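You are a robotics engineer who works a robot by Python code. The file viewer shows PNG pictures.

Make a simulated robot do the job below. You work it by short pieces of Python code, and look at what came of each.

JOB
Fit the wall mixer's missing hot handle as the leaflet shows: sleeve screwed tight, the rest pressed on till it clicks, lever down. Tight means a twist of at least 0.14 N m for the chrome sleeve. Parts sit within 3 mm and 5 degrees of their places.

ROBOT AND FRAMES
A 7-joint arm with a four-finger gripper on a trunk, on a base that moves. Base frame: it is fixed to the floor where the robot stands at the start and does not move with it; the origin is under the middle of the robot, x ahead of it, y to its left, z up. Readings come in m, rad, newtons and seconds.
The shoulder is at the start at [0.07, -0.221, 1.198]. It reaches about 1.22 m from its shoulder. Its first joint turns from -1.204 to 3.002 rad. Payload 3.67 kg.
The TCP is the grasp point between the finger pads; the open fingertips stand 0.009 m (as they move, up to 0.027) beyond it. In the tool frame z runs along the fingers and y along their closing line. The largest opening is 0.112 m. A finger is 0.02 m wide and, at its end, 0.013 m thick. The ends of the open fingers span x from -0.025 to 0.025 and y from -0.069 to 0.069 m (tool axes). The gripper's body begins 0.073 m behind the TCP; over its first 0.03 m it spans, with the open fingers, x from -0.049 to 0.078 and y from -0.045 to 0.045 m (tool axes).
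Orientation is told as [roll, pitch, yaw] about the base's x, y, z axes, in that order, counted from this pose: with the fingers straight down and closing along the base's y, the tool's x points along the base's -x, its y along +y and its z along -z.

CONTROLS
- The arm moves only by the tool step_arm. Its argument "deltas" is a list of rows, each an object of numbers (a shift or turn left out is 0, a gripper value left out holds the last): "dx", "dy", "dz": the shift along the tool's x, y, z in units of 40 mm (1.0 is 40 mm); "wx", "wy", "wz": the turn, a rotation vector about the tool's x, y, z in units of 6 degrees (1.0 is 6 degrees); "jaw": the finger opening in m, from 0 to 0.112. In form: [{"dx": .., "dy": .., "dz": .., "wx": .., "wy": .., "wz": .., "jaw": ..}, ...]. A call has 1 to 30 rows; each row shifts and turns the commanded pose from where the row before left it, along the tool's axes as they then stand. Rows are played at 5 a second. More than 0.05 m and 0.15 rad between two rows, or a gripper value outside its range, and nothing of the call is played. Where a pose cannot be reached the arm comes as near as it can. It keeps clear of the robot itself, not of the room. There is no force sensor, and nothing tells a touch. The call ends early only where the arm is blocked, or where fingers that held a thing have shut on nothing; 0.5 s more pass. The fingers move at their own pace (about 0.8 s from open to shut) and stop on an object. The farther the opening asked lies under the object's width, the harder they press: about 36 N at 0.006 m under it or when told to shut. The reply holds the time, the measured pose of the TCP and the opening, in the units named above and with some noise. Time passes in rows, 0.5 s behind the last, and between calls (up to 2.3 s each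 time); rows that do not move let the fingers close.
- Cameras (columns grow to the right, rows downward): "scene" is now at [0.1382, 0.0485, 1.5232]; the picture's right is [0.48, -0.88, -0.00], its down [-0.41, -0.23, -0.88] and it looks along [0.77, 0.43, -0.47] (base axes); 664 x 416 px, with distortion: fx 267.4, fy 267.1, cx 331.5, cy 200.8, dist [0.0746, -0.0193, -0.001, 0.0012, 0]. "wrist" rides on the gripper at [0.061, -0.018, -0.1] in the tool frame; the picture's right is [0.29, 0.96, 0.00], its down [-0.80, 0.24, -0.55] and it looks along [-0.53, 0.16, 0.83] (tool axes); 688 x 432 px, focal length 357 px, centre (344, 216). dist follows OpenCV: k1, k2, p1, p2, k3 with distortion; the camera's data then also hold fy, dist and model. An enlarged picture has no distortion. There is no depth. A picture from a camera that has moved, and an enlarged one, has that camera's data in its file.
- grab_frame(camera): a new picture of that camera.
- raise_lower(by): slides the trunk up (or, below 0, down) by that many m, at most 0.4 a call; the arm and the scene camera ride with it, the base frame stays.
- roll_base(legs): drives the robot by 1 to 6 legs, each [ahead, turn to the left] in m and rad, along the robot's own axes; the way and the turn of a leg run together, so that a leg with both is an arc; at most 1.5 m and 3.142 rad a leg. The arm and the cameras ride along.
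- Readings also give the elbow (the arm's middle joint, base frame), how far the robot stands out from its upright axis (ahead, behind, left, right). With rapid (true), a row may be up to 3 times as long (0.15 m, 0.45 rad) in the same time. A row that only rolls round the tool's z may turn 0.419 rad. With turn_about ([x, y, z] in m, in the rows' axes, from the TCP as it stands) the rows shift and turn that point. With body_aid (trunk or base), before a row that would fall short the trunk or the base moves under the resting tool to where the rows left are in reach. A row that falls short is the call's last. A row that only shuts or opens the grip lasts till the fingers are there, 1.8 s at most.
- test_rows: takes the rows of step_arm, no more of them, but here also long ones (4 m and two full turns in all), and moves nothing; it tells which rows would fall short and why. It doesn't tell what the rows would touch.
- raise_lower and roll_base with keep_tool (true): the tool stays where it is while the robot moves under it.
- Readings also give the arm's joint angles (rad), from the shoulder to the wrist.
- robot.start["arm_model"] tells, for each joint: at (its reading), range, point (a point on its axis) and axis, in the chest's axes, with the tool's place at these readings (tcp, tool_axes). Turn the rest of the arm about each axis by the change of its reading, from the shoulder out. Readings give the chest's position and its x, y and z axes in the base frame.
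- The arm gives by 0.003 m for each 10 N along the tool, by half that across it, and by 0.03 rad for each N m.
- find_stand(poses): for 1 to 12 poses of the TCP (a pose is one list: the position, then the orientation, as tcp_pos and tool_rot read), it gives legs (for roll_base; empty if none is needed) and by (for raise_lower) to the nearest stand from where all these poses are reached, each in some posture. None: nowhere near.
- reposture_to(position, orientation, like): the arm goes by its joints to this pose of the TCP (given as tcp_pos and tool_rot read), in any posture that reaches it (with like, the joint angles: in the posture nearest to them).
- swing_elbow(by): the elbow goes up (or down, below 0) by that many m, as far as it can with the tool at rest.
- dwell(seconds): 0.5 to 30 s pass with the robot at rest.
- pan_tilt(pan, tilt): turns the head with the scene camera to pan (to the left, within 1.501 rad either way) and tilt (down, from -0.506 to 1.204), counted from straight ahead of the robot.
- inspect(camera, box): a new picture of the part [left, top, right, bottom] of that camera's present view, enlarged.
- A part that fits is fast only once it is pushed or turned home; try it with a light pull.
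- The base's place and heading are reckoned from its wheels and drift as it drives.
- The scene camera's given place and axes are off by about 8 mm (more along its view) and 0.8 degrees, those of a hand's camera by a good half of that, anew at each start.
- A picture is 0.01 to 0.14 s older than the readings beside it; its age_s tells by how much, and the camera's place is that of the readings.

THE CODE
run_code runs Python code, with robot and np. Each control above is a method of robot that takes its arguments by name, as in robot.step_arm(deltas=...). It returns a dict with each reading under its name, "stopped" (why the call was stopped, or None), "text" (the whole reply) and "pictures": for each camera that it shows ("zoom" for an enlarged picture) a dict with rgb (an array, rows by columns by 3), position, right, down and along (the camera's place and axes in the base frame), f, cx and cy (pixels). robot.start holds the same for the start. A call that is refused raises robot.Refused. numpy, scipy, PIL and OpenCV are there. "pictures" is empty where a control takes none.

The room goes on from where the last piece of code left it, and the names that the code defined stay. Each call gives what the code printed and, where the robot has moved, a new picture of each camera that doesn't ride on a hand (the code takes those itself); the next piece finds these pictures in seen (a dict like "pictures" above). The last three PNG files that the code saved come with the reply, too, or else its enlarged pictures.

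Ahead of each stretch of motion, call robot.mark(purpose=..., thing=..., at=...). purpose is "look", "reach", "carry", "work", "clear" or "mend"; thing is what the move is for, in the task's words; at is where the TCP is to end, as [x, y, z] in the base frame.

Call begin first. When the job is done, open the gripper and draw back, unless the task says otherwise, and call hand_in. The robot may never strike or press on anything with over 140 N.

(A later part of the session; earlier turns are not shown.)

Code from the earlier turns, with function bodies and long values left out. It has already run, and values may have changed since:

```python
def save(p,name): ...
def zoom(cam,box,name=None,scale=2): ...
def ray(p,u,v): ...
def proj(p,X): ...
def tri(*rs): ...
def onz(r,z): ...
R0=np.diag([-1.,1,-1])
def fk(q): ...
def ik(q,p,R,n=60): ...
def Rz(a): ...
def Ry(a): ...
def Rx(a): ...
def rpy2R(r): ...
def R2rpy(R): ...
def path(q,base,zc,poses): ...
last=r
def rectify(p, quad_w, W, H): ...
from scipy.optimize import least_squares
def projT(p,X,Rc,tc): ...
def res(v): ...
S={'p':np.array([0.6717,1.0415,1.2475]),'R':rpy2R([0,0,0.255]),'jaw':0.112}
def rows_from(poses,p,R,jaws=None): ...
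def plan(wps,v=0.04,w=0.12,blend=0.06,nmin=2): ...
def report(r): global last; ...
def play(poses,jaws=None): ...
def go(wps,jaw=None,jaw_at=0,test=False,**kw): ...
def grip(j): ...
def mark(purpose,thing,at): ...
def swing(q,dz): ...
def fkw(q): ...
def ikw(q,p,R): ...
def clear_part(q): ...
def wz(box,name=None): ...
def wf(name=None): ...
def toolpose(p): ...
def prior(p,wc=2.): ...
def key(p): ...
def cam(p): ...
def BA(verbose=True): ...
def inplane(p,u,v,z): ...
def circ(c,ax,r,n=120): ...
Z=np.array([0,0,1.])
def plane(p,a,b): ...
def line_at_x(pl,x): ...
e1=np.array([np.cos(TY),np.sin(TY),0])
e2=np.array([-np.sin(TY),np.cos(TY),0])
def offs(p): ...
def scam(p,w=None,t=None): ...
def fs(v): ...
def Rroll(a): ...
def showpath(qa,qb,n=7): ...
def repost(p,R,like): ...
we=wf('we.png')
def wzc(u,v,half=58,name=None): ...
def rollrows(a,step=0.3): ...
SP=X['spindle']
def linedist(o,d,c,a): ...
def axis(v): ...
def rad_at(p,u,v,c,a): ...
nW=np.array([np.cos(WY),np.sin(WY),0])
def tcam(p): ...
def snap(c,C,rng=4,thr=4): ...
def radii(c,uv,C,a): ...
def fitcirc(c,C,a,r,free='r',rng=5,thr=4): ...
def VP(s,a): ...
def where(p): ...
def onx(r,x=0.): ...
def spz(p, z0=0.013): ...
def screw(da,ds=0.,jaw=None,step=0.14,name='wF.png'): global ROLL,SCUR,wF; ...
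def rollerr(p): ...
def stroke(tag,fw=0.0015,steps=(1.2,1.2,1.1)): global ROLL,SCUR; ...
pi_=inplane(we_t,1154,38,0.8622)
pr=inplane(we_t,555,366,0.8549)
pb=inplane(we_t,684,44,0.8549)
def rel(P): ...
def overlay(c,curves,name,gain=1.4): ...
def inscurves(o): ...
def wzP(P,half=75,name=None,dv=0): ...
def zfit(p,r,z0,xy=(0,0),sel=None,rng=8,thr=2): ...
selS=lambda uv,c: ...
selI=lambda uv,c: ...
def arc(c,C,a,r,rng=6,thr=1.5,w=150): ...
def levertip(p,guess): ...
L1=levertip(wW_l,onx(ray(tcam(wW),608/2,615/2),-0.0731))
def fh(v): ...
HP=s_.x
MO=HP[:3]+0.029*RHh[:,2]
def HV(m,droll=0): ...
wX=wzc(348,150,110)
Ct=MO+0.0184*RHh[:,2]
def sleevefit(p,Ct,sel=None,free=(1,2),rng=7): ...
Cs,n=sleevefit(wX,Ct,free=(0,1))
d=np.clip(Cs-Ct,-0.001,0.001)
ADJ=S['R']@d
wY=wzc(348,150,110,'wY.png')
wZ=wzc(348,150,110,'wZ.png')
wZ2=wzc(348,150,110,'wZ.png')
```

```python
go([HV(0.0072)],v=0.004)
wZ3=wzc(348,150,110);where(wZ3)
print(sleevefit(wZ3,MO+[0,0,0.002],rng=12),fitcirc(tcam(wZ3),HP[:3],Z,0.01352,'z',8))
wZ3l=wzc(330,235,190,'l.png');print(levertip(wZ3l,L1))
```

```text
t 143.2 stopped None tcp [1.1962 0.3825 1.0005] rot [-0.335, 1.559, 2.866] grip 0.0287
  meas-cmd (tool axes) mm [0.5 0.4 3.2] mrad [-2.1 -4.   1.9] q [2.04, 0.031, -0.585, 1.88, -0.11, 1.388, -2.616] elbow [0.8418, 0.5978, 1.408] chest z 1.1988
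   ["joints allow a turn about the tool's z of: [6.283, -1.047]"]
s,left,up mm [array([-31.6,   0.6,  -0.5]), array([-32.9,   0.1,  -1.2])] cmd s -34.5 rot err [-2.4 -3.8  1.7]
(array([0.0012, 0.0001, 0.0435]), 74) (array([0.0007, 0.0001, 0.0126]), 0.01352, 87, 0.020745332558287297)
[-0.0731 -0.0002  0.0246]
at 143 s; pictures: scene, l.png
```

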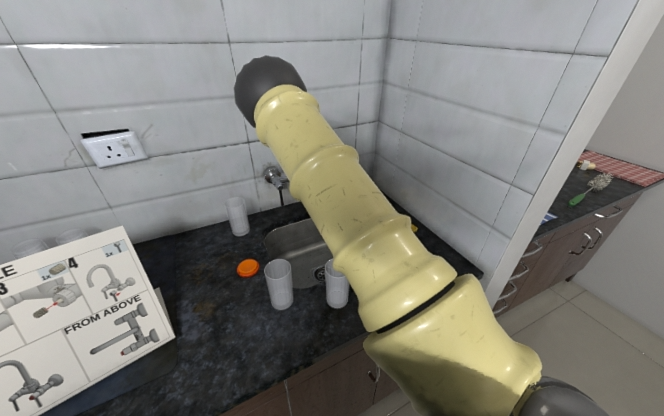

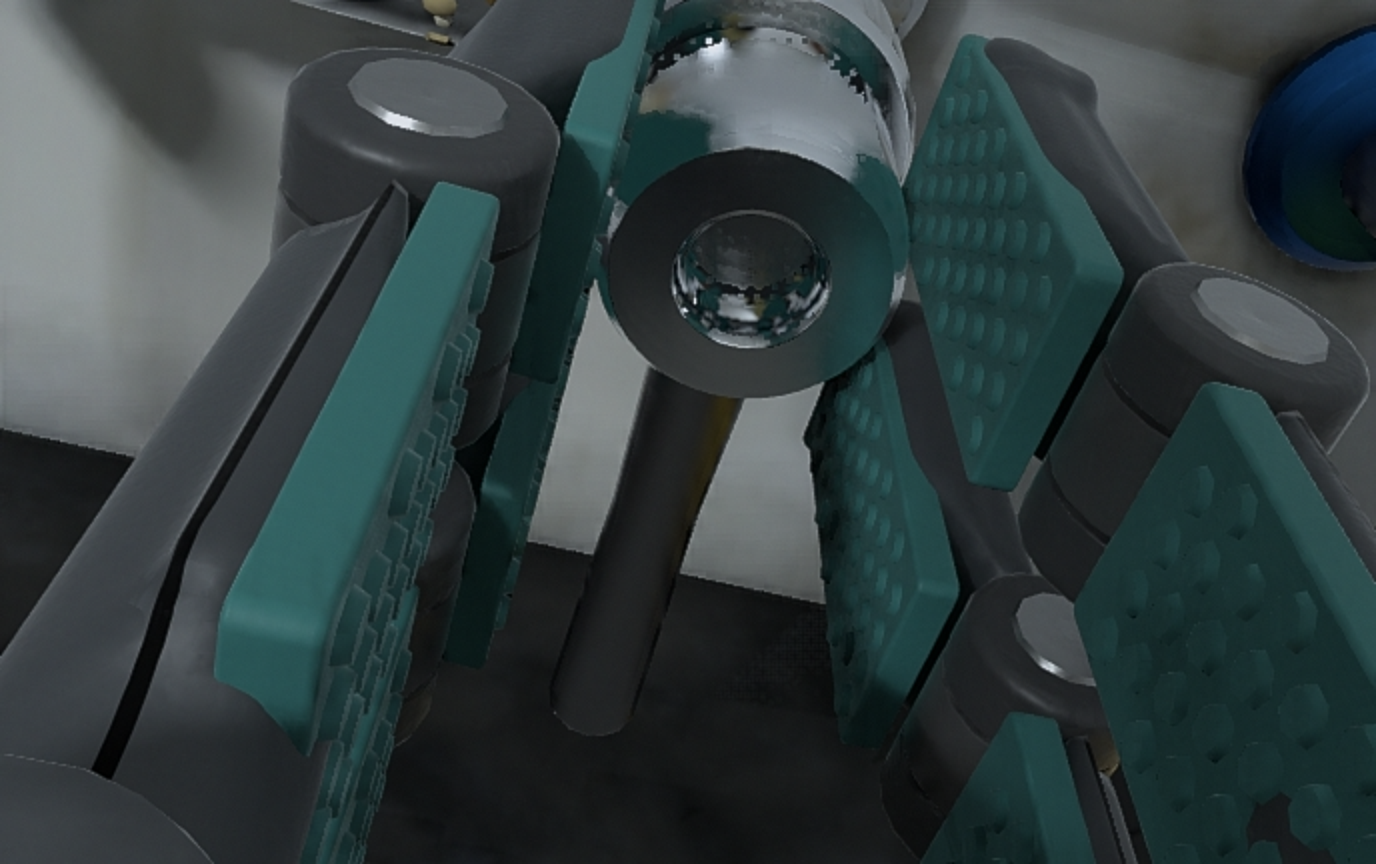

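```python
mark('clear','lever handle',HV(-0.085)[0])
p0=HV(0.009);Sp=S['p'].copy();S['p']=p0[0].copy()
poses=[p0]+plan([HV(-0.085)],v=0.03);S['p']=Sp
play(poses,[0.042]+[None]*(len(poses)-1))
HT=SP-0.020*nW
wAA=wf('wAA.png');wAA_h=wzP(HT,75,'wAAh.png',-5);where(wAA)
for r_ in(0.01352,0.0074):
    for fr in'rz':
        f=fitcirc(cam(wAA_h),HT,nW,r_,fr,8);print(fr,rel(f[0]),f[1:])
CY=0.02
ph=np.r_[pr[0]-0.003,pr[1]+0.012,0.965];Rc_=Rz(CY)@R0
qC,e=ikw([2.5,0.66,-0.48,1.55,-0.25,-0.72,-0.35],ph,Rc_);print(qC,e,fkw(qC)[2][3])
qn=np.array(last['joint angles']);showpath(qn,qC)
print('wall',inplane(we,232,5,0.841),inplane(we,165,655,0.841))
```

```text
t 145.1 stopped None tcp [1.1013 0.379  0.9983] rot [-0.361, 1.558, 2.839] grip 0.0421
  meas-cmd (tool axes) mm [-1.7 -2.   0.5] mrad [-3.1 -4.8  2.5] q [2.066, 0.023, -0.599, 2.093, -0.122, 1.573, -2.627] elbow [0.8368, 0.6031, 1.4192] chest z 1.198
   ["joints allow a turn about the tool's z of: [6.283, -1.047]"]
s,left,up mm [array([-126.6,    3. ,   -2.7]), array([-127.2,    1.2,    0.1])] cmd s -126.7 rot err [-3.3 -4.2  2.2]
r [-20.    -0.23   0.21] (np.float64(0.013655786951243072), 27, 0.07613581334639519)
z [-29.43   0.66   2.29] (0.01352, 29, 0.09020790167287712)
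r [-20.     0.52  -0.93] (np.float64(0.006594285288603707), 47, 0.07426516720909944)
z [ 5.08 -1.76 -8.47] (0.0074, 46, 0.0753280312516054)
[ 2.5454  0.6622 -0.5045  1.5533 -0.2558 -0.7584 -0.3711] 1.145263291576918e-06 [0.6964 0.2545 1.5106]
   tcp [1.0991 0.3773 0.9991] dir [ 1.    0.06 -0.01] wrist [0.878 0.365 1.002] 0.327
   tcp [1.1317 0.3049 0.9776] dir [ 0.96 -0.13 -0.23] wrist [0.918 0.335 1.028] 0.294
   tcp [1.1421 0.2419 0.9583] dir [ 0.85 -0.26 -0.45] wrist [0.953 0.301 1.058] 0.258
   tcp [1.1331 0.1922 0.9441] dir [ 0.68 -0.32 -0.66] wrist [0.982 0.262 1.091] 0.218
   tcp [1.1084 0.1572 0.9386] dir [ 0.47 -0.28 -0.84] wrist [1.005 0.22  1.124] 0.174
   tcp [1.0719 0.1355 0.9448] dir [ 0.24 -0.17 -0.96] wrist [1.02  0.173 1.157] 0.127
   tcp [1.0274 0.1232 0.965 ] dir [ 0. -0. -1.] wrist [1.027 0.123 1.187] 0.077
wall [1.0394 0.0314 0.841 ] [1.3435 0.051  0.841 ]
at 145 s; pictures: scene, wAA.png, wAAh.png
```

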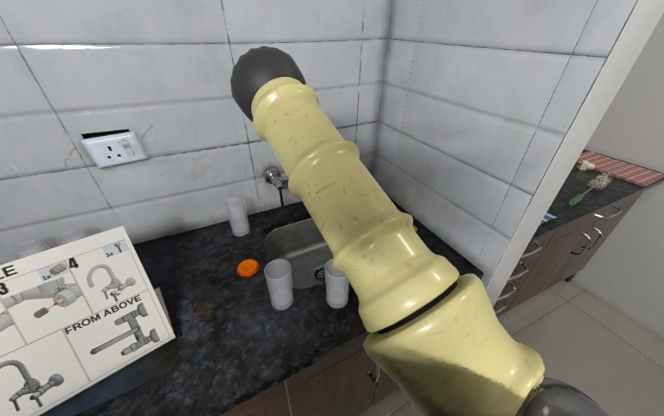

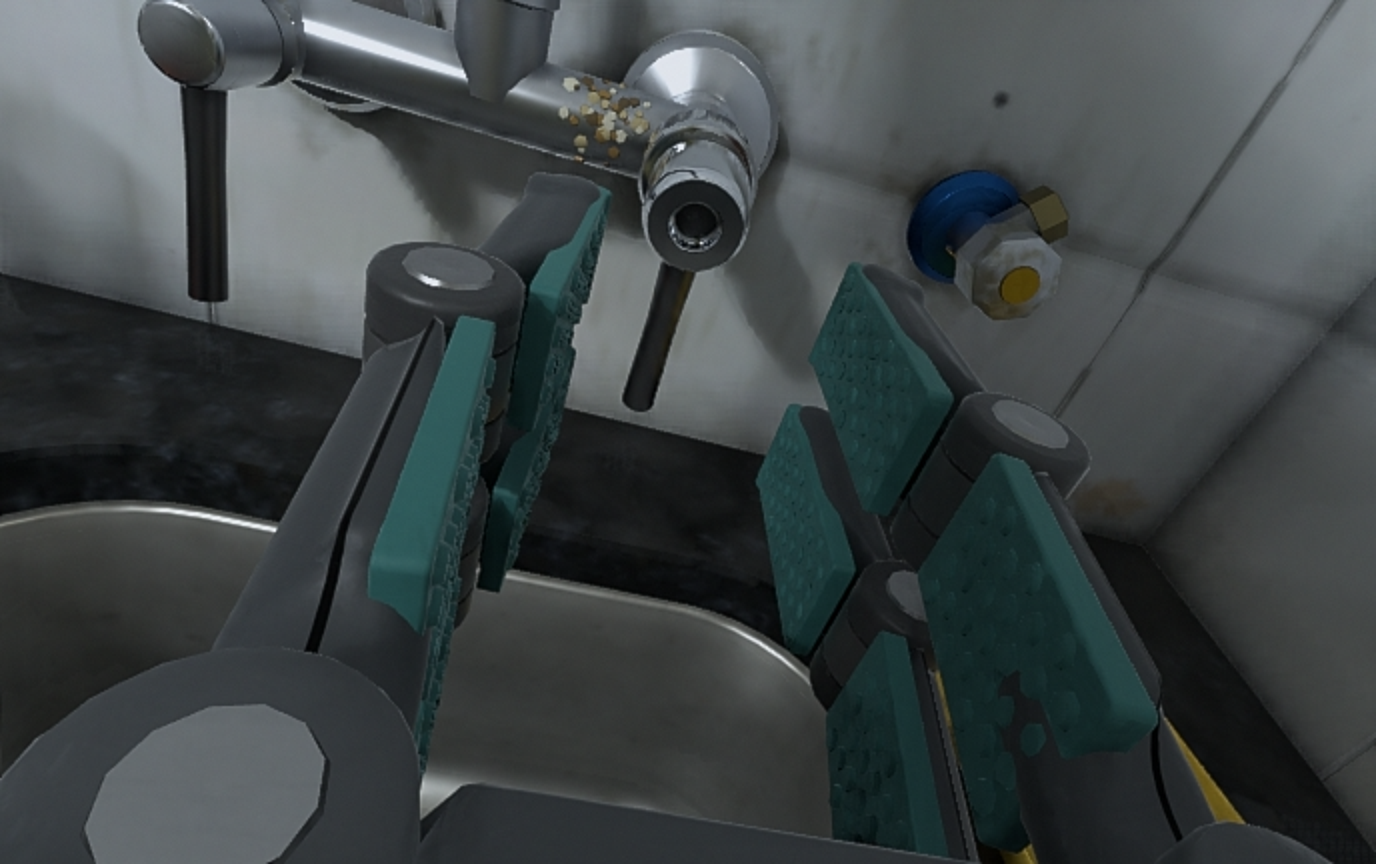

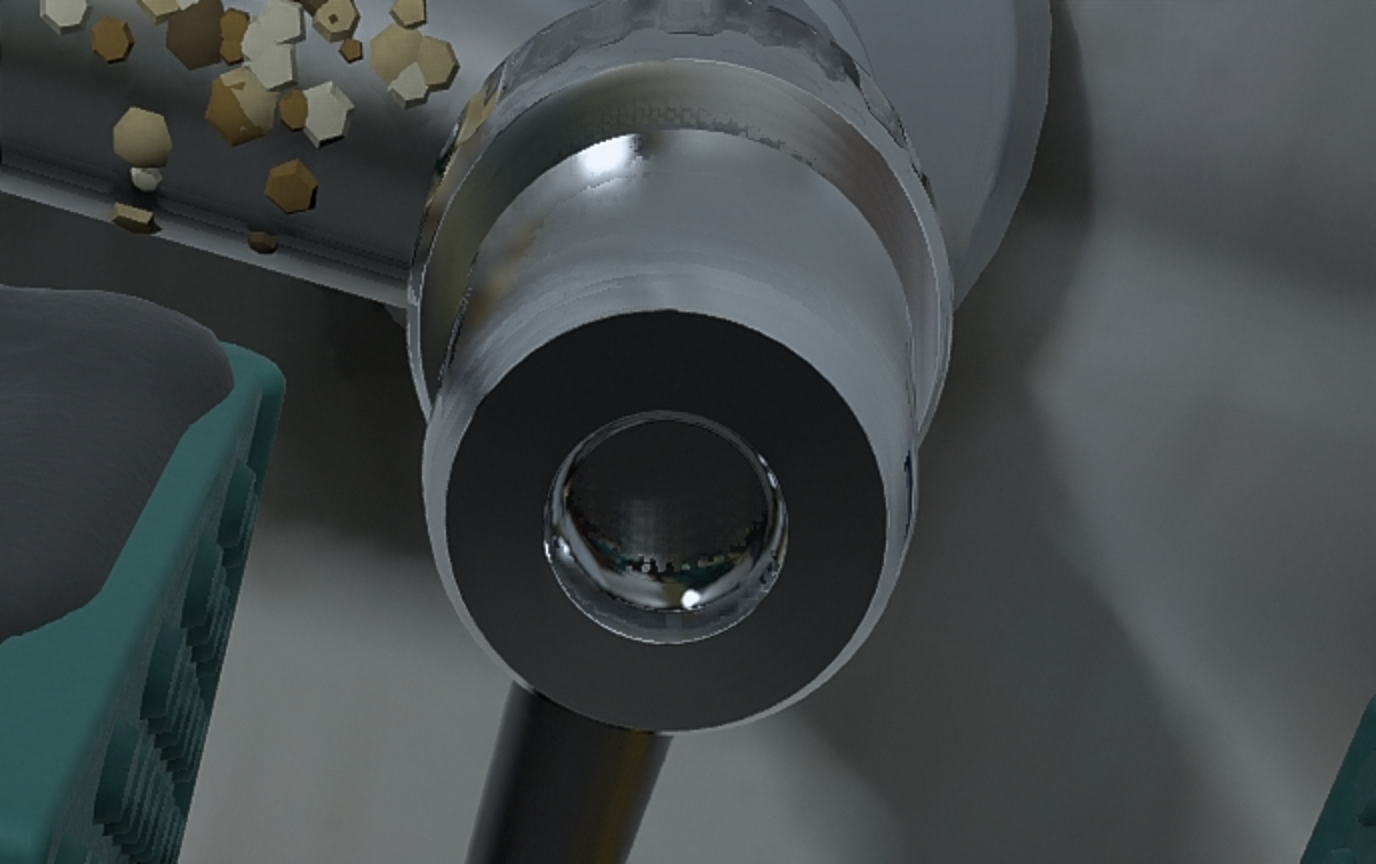

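```python
mark('reach','red cap',[pr[0],pr[1],0.881])
repost(ph,Rc_,qC)
wAB=wzP(pr,90,'wAB.png')
f=fitcirc(cam(wAB),pr,Z,0.0098,'r',8);print(f)
assert np.linalg.norm(f[0]-pr)<0.004
pr1=f[0];dp,dR=offs(wAB)
go([(np.r_[pr1[:2]-dp[:2],0.897],dR.T@Rc_)],jaw=0.026,v=0.022)
wAC=wzc(348,150,110,'wAC.png')
print(fitcirc(cam(wAC),pr,Z,0.0098,'r',8),fitcirc(tcam(wAC),[0,0,0.042],Z,0.0098,'r',8))
sc=zoom('scene',[372,204,422,238],'sc.png')
```

```text
t 149.8 stopped None tcp [1.0272 0.1222 0.9643] rot [0.001, 0.003, 0.016] grip 0.0417
  meas-cmd (tool axes) mm [ 0.2 -1.   0.7] mrad [-1.  3.  4.] q [2.545, 0.656, -0.51, 1.557, -0.243, -0.759, -0.377] elbow [0.6959, 0.2557, 1.514] chest z 1.198
(array([1.0299, 0.1112, 0.8549]), np.float64(0.009895864391490334), 107, 0.029023190955209527)
t 151.6 stopped None tcp [1.0302 0.1124 0.8973] rot [0.002, -0.004, 0.025] grip 0.0257
  meas-cmd (tool axes) mm [-0.4  0.7 -0.3] mrad [-3.1 -1.6 -1.8] q [2.438, 0.714, -0.464, 1.522, -0.25, -0.682, -0.394] elbow [0.7246, 0.2401, 1.4682] chest z 1.198
   ["joints allow a turn about the tool's z of: [4.363, -3.142]"]
(array([1.0304, 0.1112, 0.8549]), np.float64(0.0098), 0, nan) (array([0.   , 0.   , 0.042]), np.float64(0.0098), 0, nan)
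at 152 s; pictures: scene, wAB.png, wAC.png, sc.png
```

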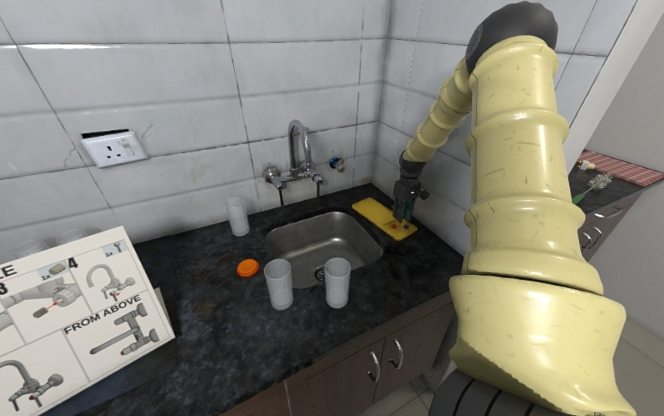

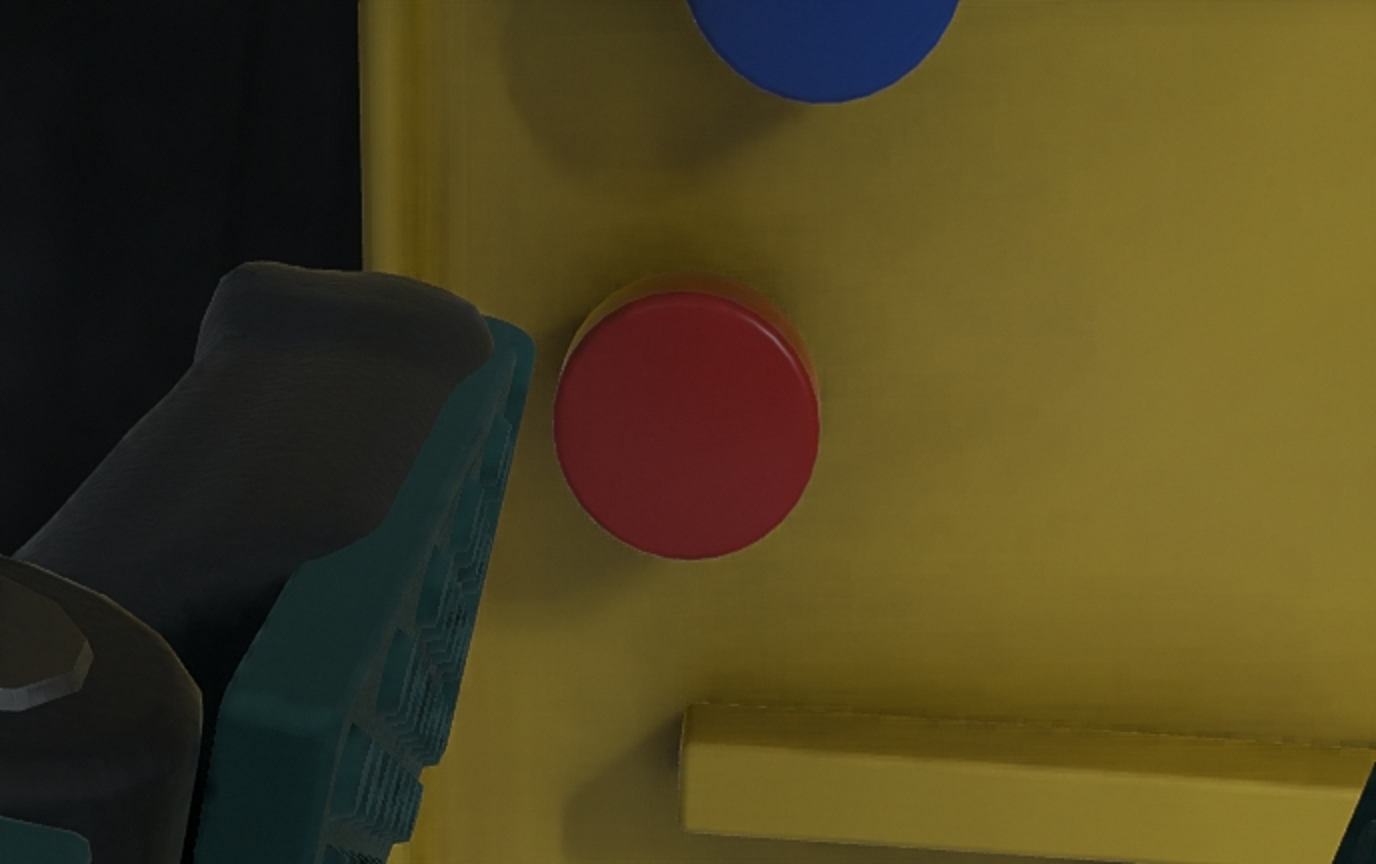

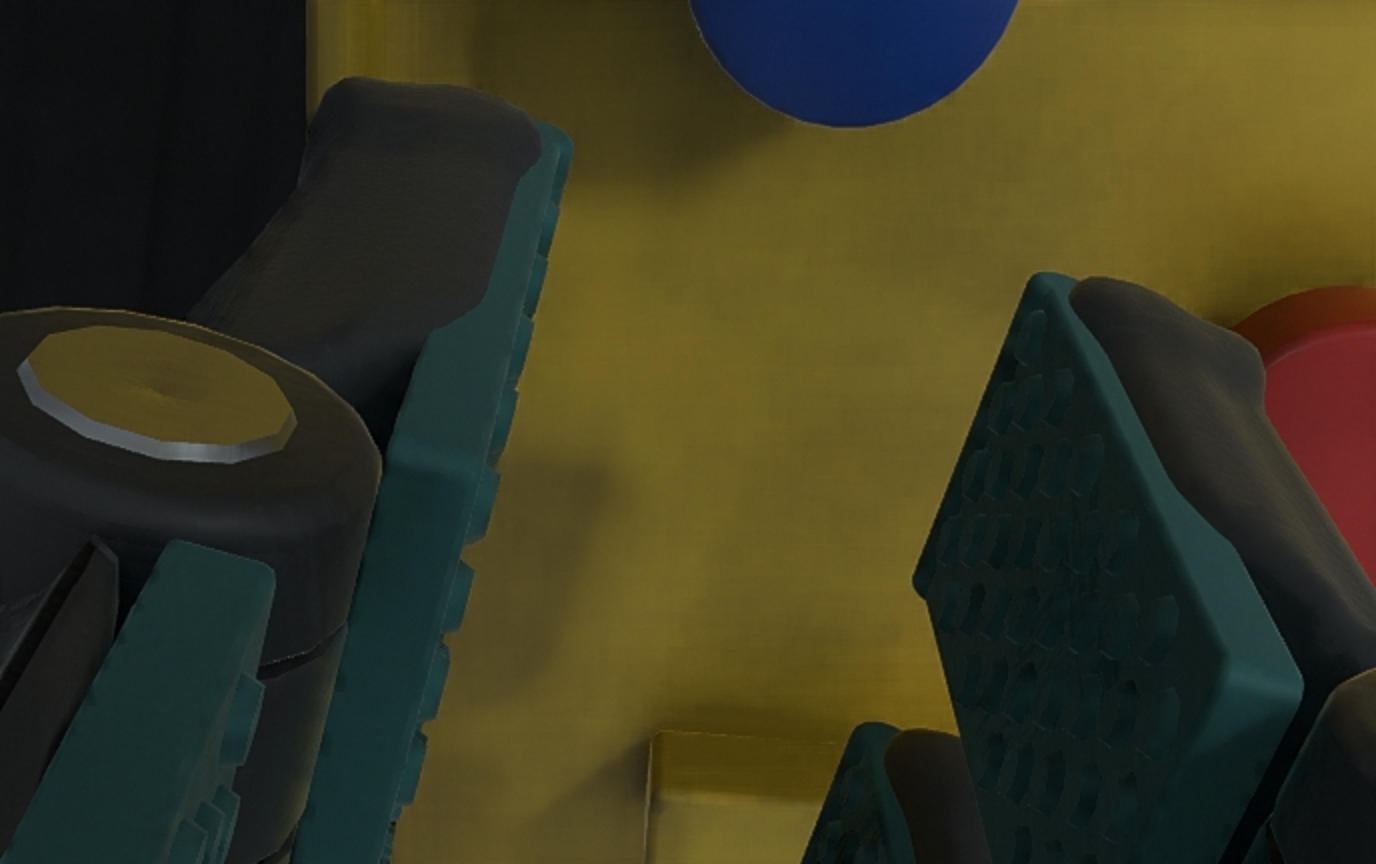

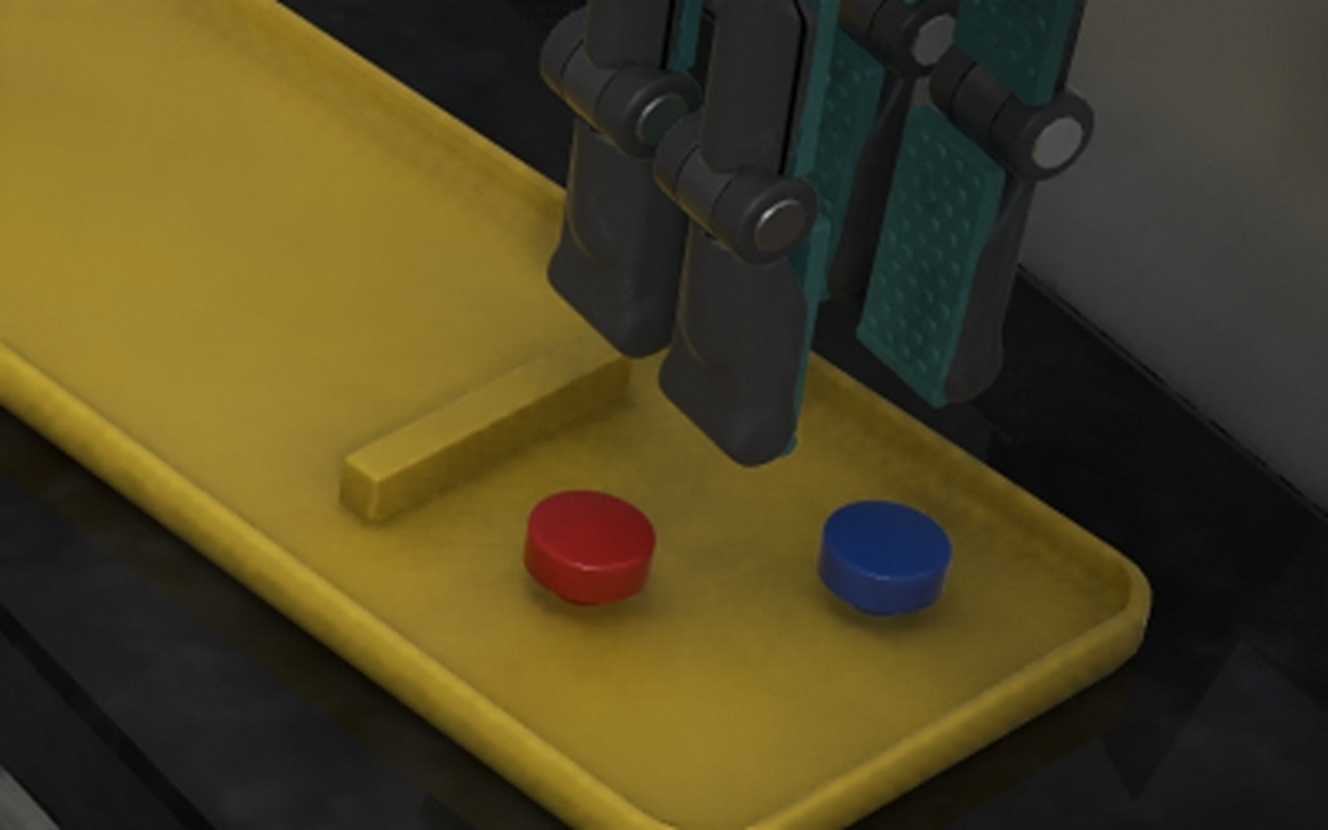

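```python
wAD=wf('wAD.png')
g=onz(ray(scam(sc),591/2,528/2),0.8549);gb=onz(ray(scam(sc),886/2,539/2),0.8549);print(g,gb,pb)
pr2=g-(gb-pb)
wAD_r=wzP(pr2,70)
f=fitcirc(cam(wAD_r),pr2,Z,0.0098,'r',8);print(pr2,f)
overlay(cam(wAD_r),[circ(pr2,Z,0.0098),circ(f[0],Z,f[1])],'o.png')
d=pr2-pr;print('tray coords from old place',d@e1,d@e2)
print('rib',(inplane(wAC,648,795,0.8522)-pr)@e1,(inplane(wAB,683,757,0.8522)-pr)@e1,(inplane(wAB,1350,788,0.8522)-pr)@e1,'left rim',(pi_-pr)@e2+0.033)
```

```text
[1.0163 0.1521 0.8549] [0.996  0.1109 0.8549] [0.9969 0.1116 0.8549]
[1.0172 0.1529 0.8549] (array([1.017 , 0.1523, 0.8549]), np.float64(0.010145568574777499), 18, 0.04620126898605397)
tray coords from old place -0.0035417793774300084 0.043501559685138524
rib 0.02536565963812053 0.026695478361103357 0.02531048059555447 left rim 0.08370046926380116
at 152 s; pictures: wAD.png, o.png
```

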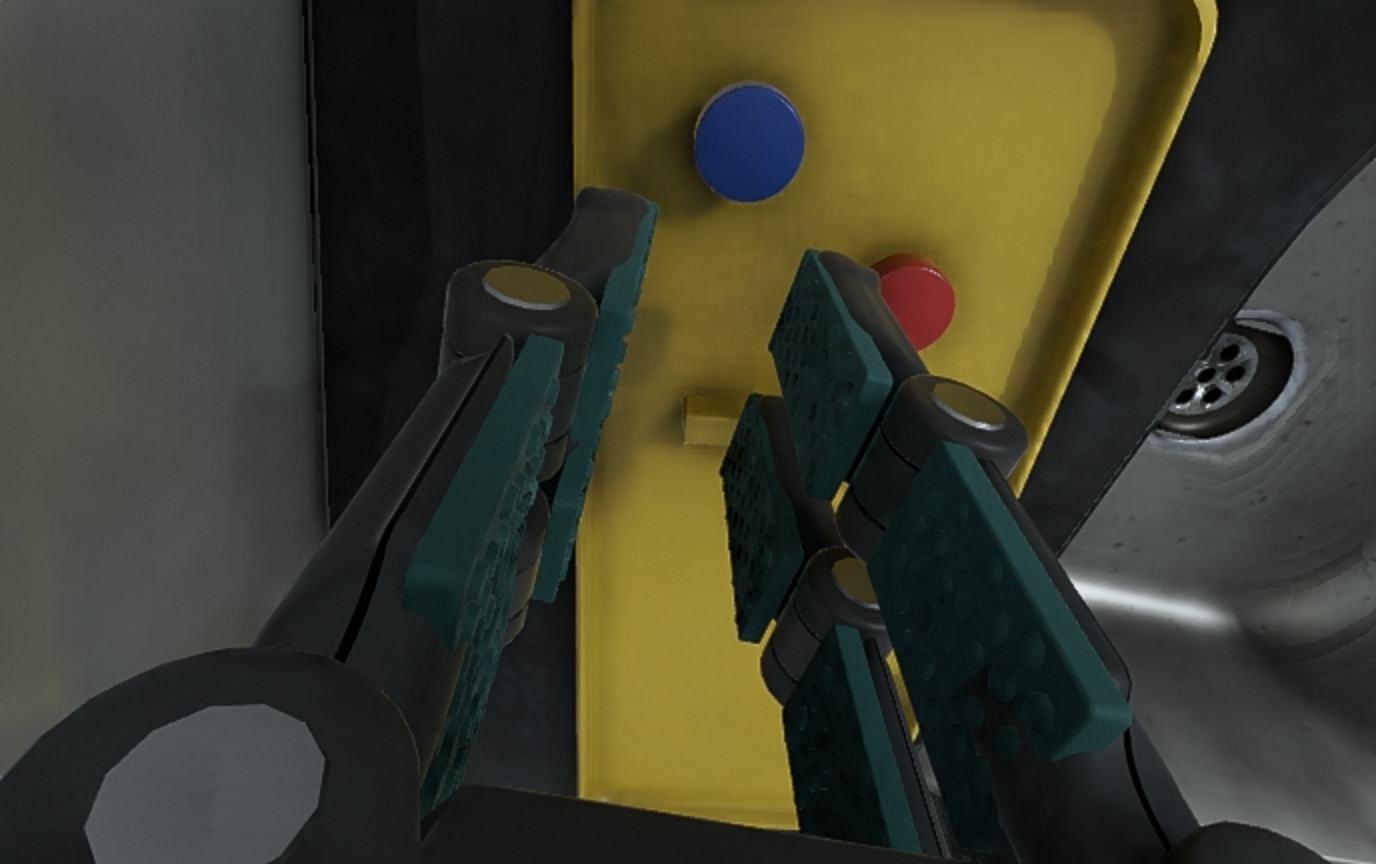

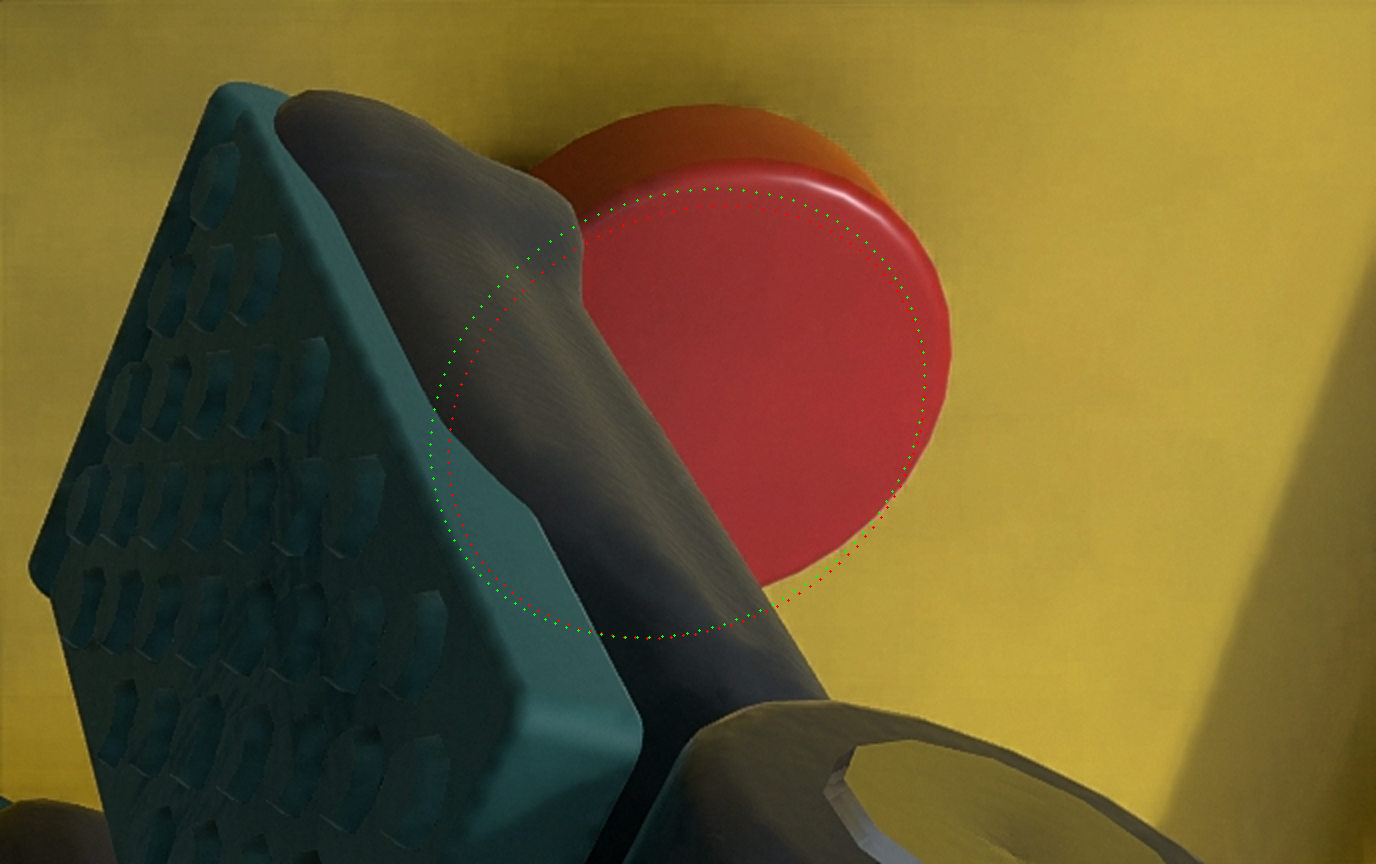

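```python
g=inplane(wAD_r,705,380,0.8549);pr2=fitcirc(cam(wAD_r),g,Z,0.0099,'r',6)[0];print(g,pr2)
Rc_=Rz(0.095)@R0;dp,dR=offs(wAC)
mark('reach','red cap',[pr2[0],pr2[1],0.8783])
go([(np.r_[pr2[:2]-dp[:2],0.892],dR.T@Rc_)],v=0.018)
wAE=wzc(348,150,110,'wAE.png')
f=fitcirc(tcam(wAE),[0,0,0.0371],Z,0.0099,'r',10);print(f,fitcirc(tcam(wAE),[0,0,0.0371],Z,0.0099,'z',10))
if f[2]>70 and np.abs(f[0][:2]).max()<0.002:
    pg=S['p']+S['R']@np.r_[f[0][:2],0];pg[2]=0.8784
    go([(pg,S['R'])],v=0.006)
    wAF=wzc(348,150,110,'wAF.png');print(fitcirc(tcam(wAF),[0,0,0.0235],Z,0.0099,'z',10),fitcirc(tcam(wAF),[0,0,0.0235],Z,0.0099,'r',10))
sc=zoom('scene',[372,204,422,238],'sc.png')
```

```text
[1.0149 0.1526 0.8549] [1.0153 0.153  0.8549]
t 152.9 stopped None tcp [1.0149 0.1519 0.8908] rot [-0.005, -0.003, 0.089] grip 0.0257
  meas-cmd (tool axes) mm [ 0.3 -0.7  1.2] mrad [ 2.7 -4.7  3.5] q [2.456, 0.67, -0.461, 1.625, -0.267, -0.616, -0.4] elbow [0.7222, 0.2594, 1.4827] chest z 1.198
   ["joints allow a turn about the tool's z of: [4.363, -3.142]"]
(array([0.    , 0.0004, 0.0371]), np.float64(0.010762401244896323), 37, 0.06311708724638342) (array([ 0.0059, -0.0014,  0.0235]), 0.0099, 53, 0.06350715260671456)
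at 153 s; pictures: scene, wAE.png, sc.png
```

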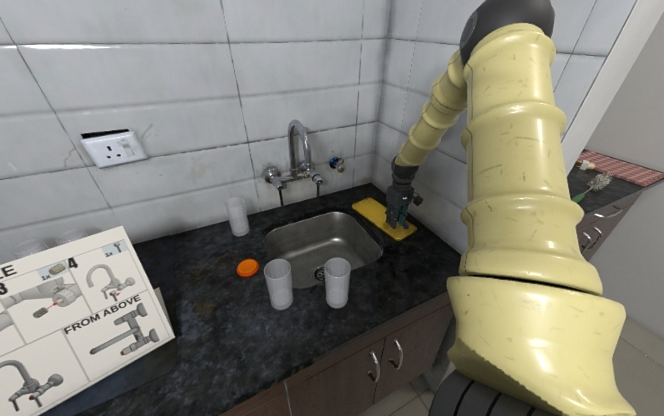

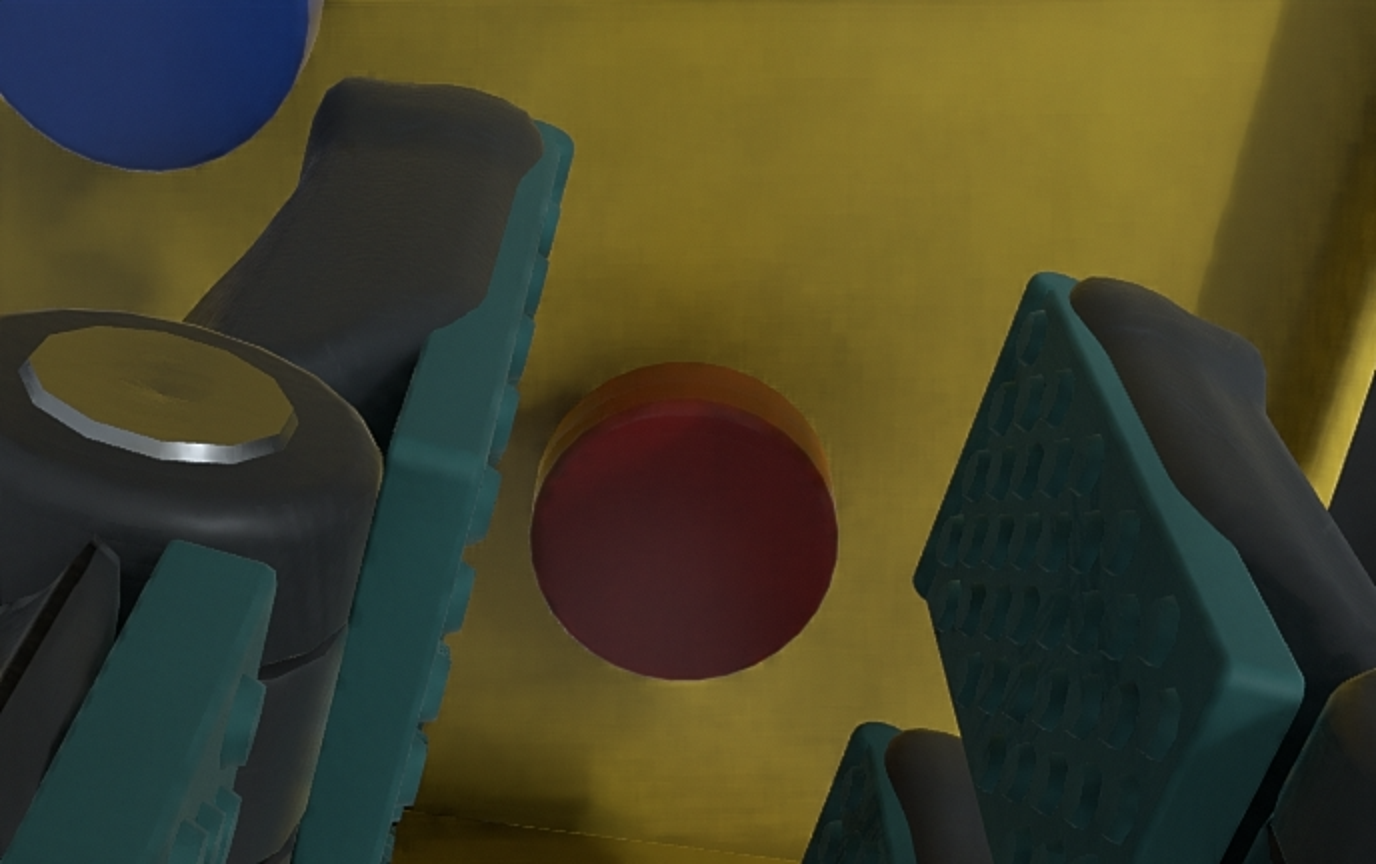

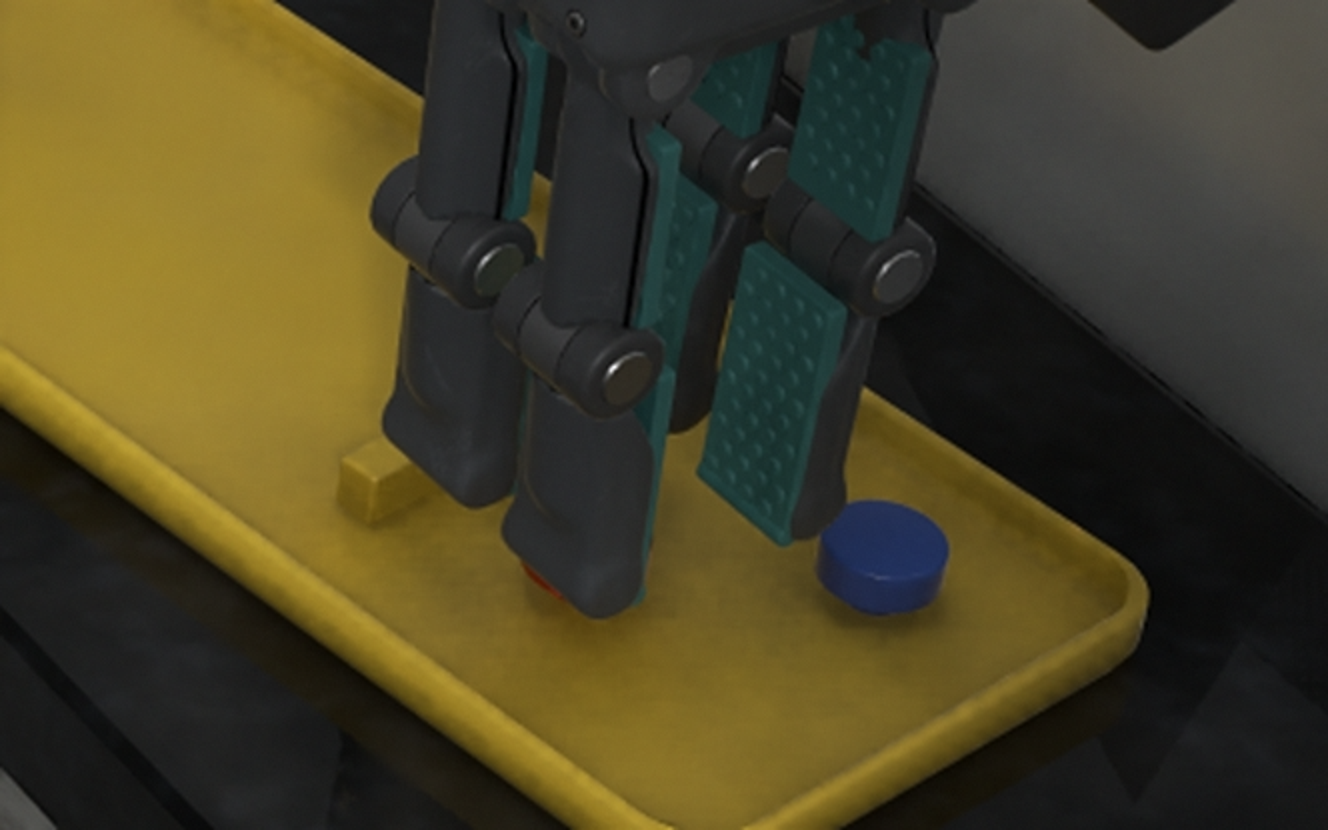

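```python
c0=onz(ray(tcam(wAE),684/2,537/2),0.0369);print(c0,fitcirc(tcam(wAE),c0,Z,0.0099,'r',3,1.2))
pg=S['p']+S['R']@np.r_[c0[:2],0];pg[2]=0.8785
go([(pg,S['R'])],v=0.006)
wAF=wzc(348,150,110,'wAF.png');f=fitcirc(tcam(wAF),[0,0,0.0235],Z,0.0099,'r',4,1.2);print(f)
assert f[2]>50 and np.abs(f[0][:2]).max()<0.0015
grip(0.010)
wAG=wzc(348,150,110,'wAG.png');print(fitcirc(tcam(wAG),[0,0,0.0235],Z,0.0099,'r',4,1.2))
sc=zoom('scene',[372,204,422,238],'sc.png')
```

```text
[-0.0008  0.0006  0.0369] (array([-0.0013,  0.0008,  0.0369]), np.float64(0.009870571467129672), 115, 0.03338989003780213)
t 154.3 stopped None tcp [1.0162 0.1529 0.8775] rot [-0.004, -0.002, 0.089] grip 0.0257
  meas-cmd (tool axes) mm [-0.3 -0.4  1. ] mrad [ 1.7 -3.7  3.5] q [2.429, 0.679, -0.447, 1.616, -0.265, -0.604, -0.398] elbow [0.7294, 0.2573, 1.4746] chest z 1.198
   ["joints allow a turn about the tool's z of: [4.363, -3.142]"]
(array([0.0007, 0.0001, 0.0235]), np.float64(0.009865538968582612), 112, 0.030445681203111752)
t 154.8 stopped None tcp [1.0158 0.1526 0.8775] rot [-0.004, 0.0, 0.088] grip 0.0171
  meas-cmd (tool axes) mm [ 0.2 -0.7  1. ] mrad [ 1.7 -1.7  4.5] q [2.429, 0.681, -0.447, 1.616, -0.265, -0.606, -0.4] elbow [0.7294, 0.2573, 1.4746] chest z 1.198
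   ["joints allow a turn about the tool's z of: [4.363, -3.142]"]
(array([ 0.0003, -0.0001,  0.0235]), np.float64(0.009868957986240844), 88, 0.030290169301293995)
at 155 s; pictures: scene, wAF.png, wAG.png, sc.png
```

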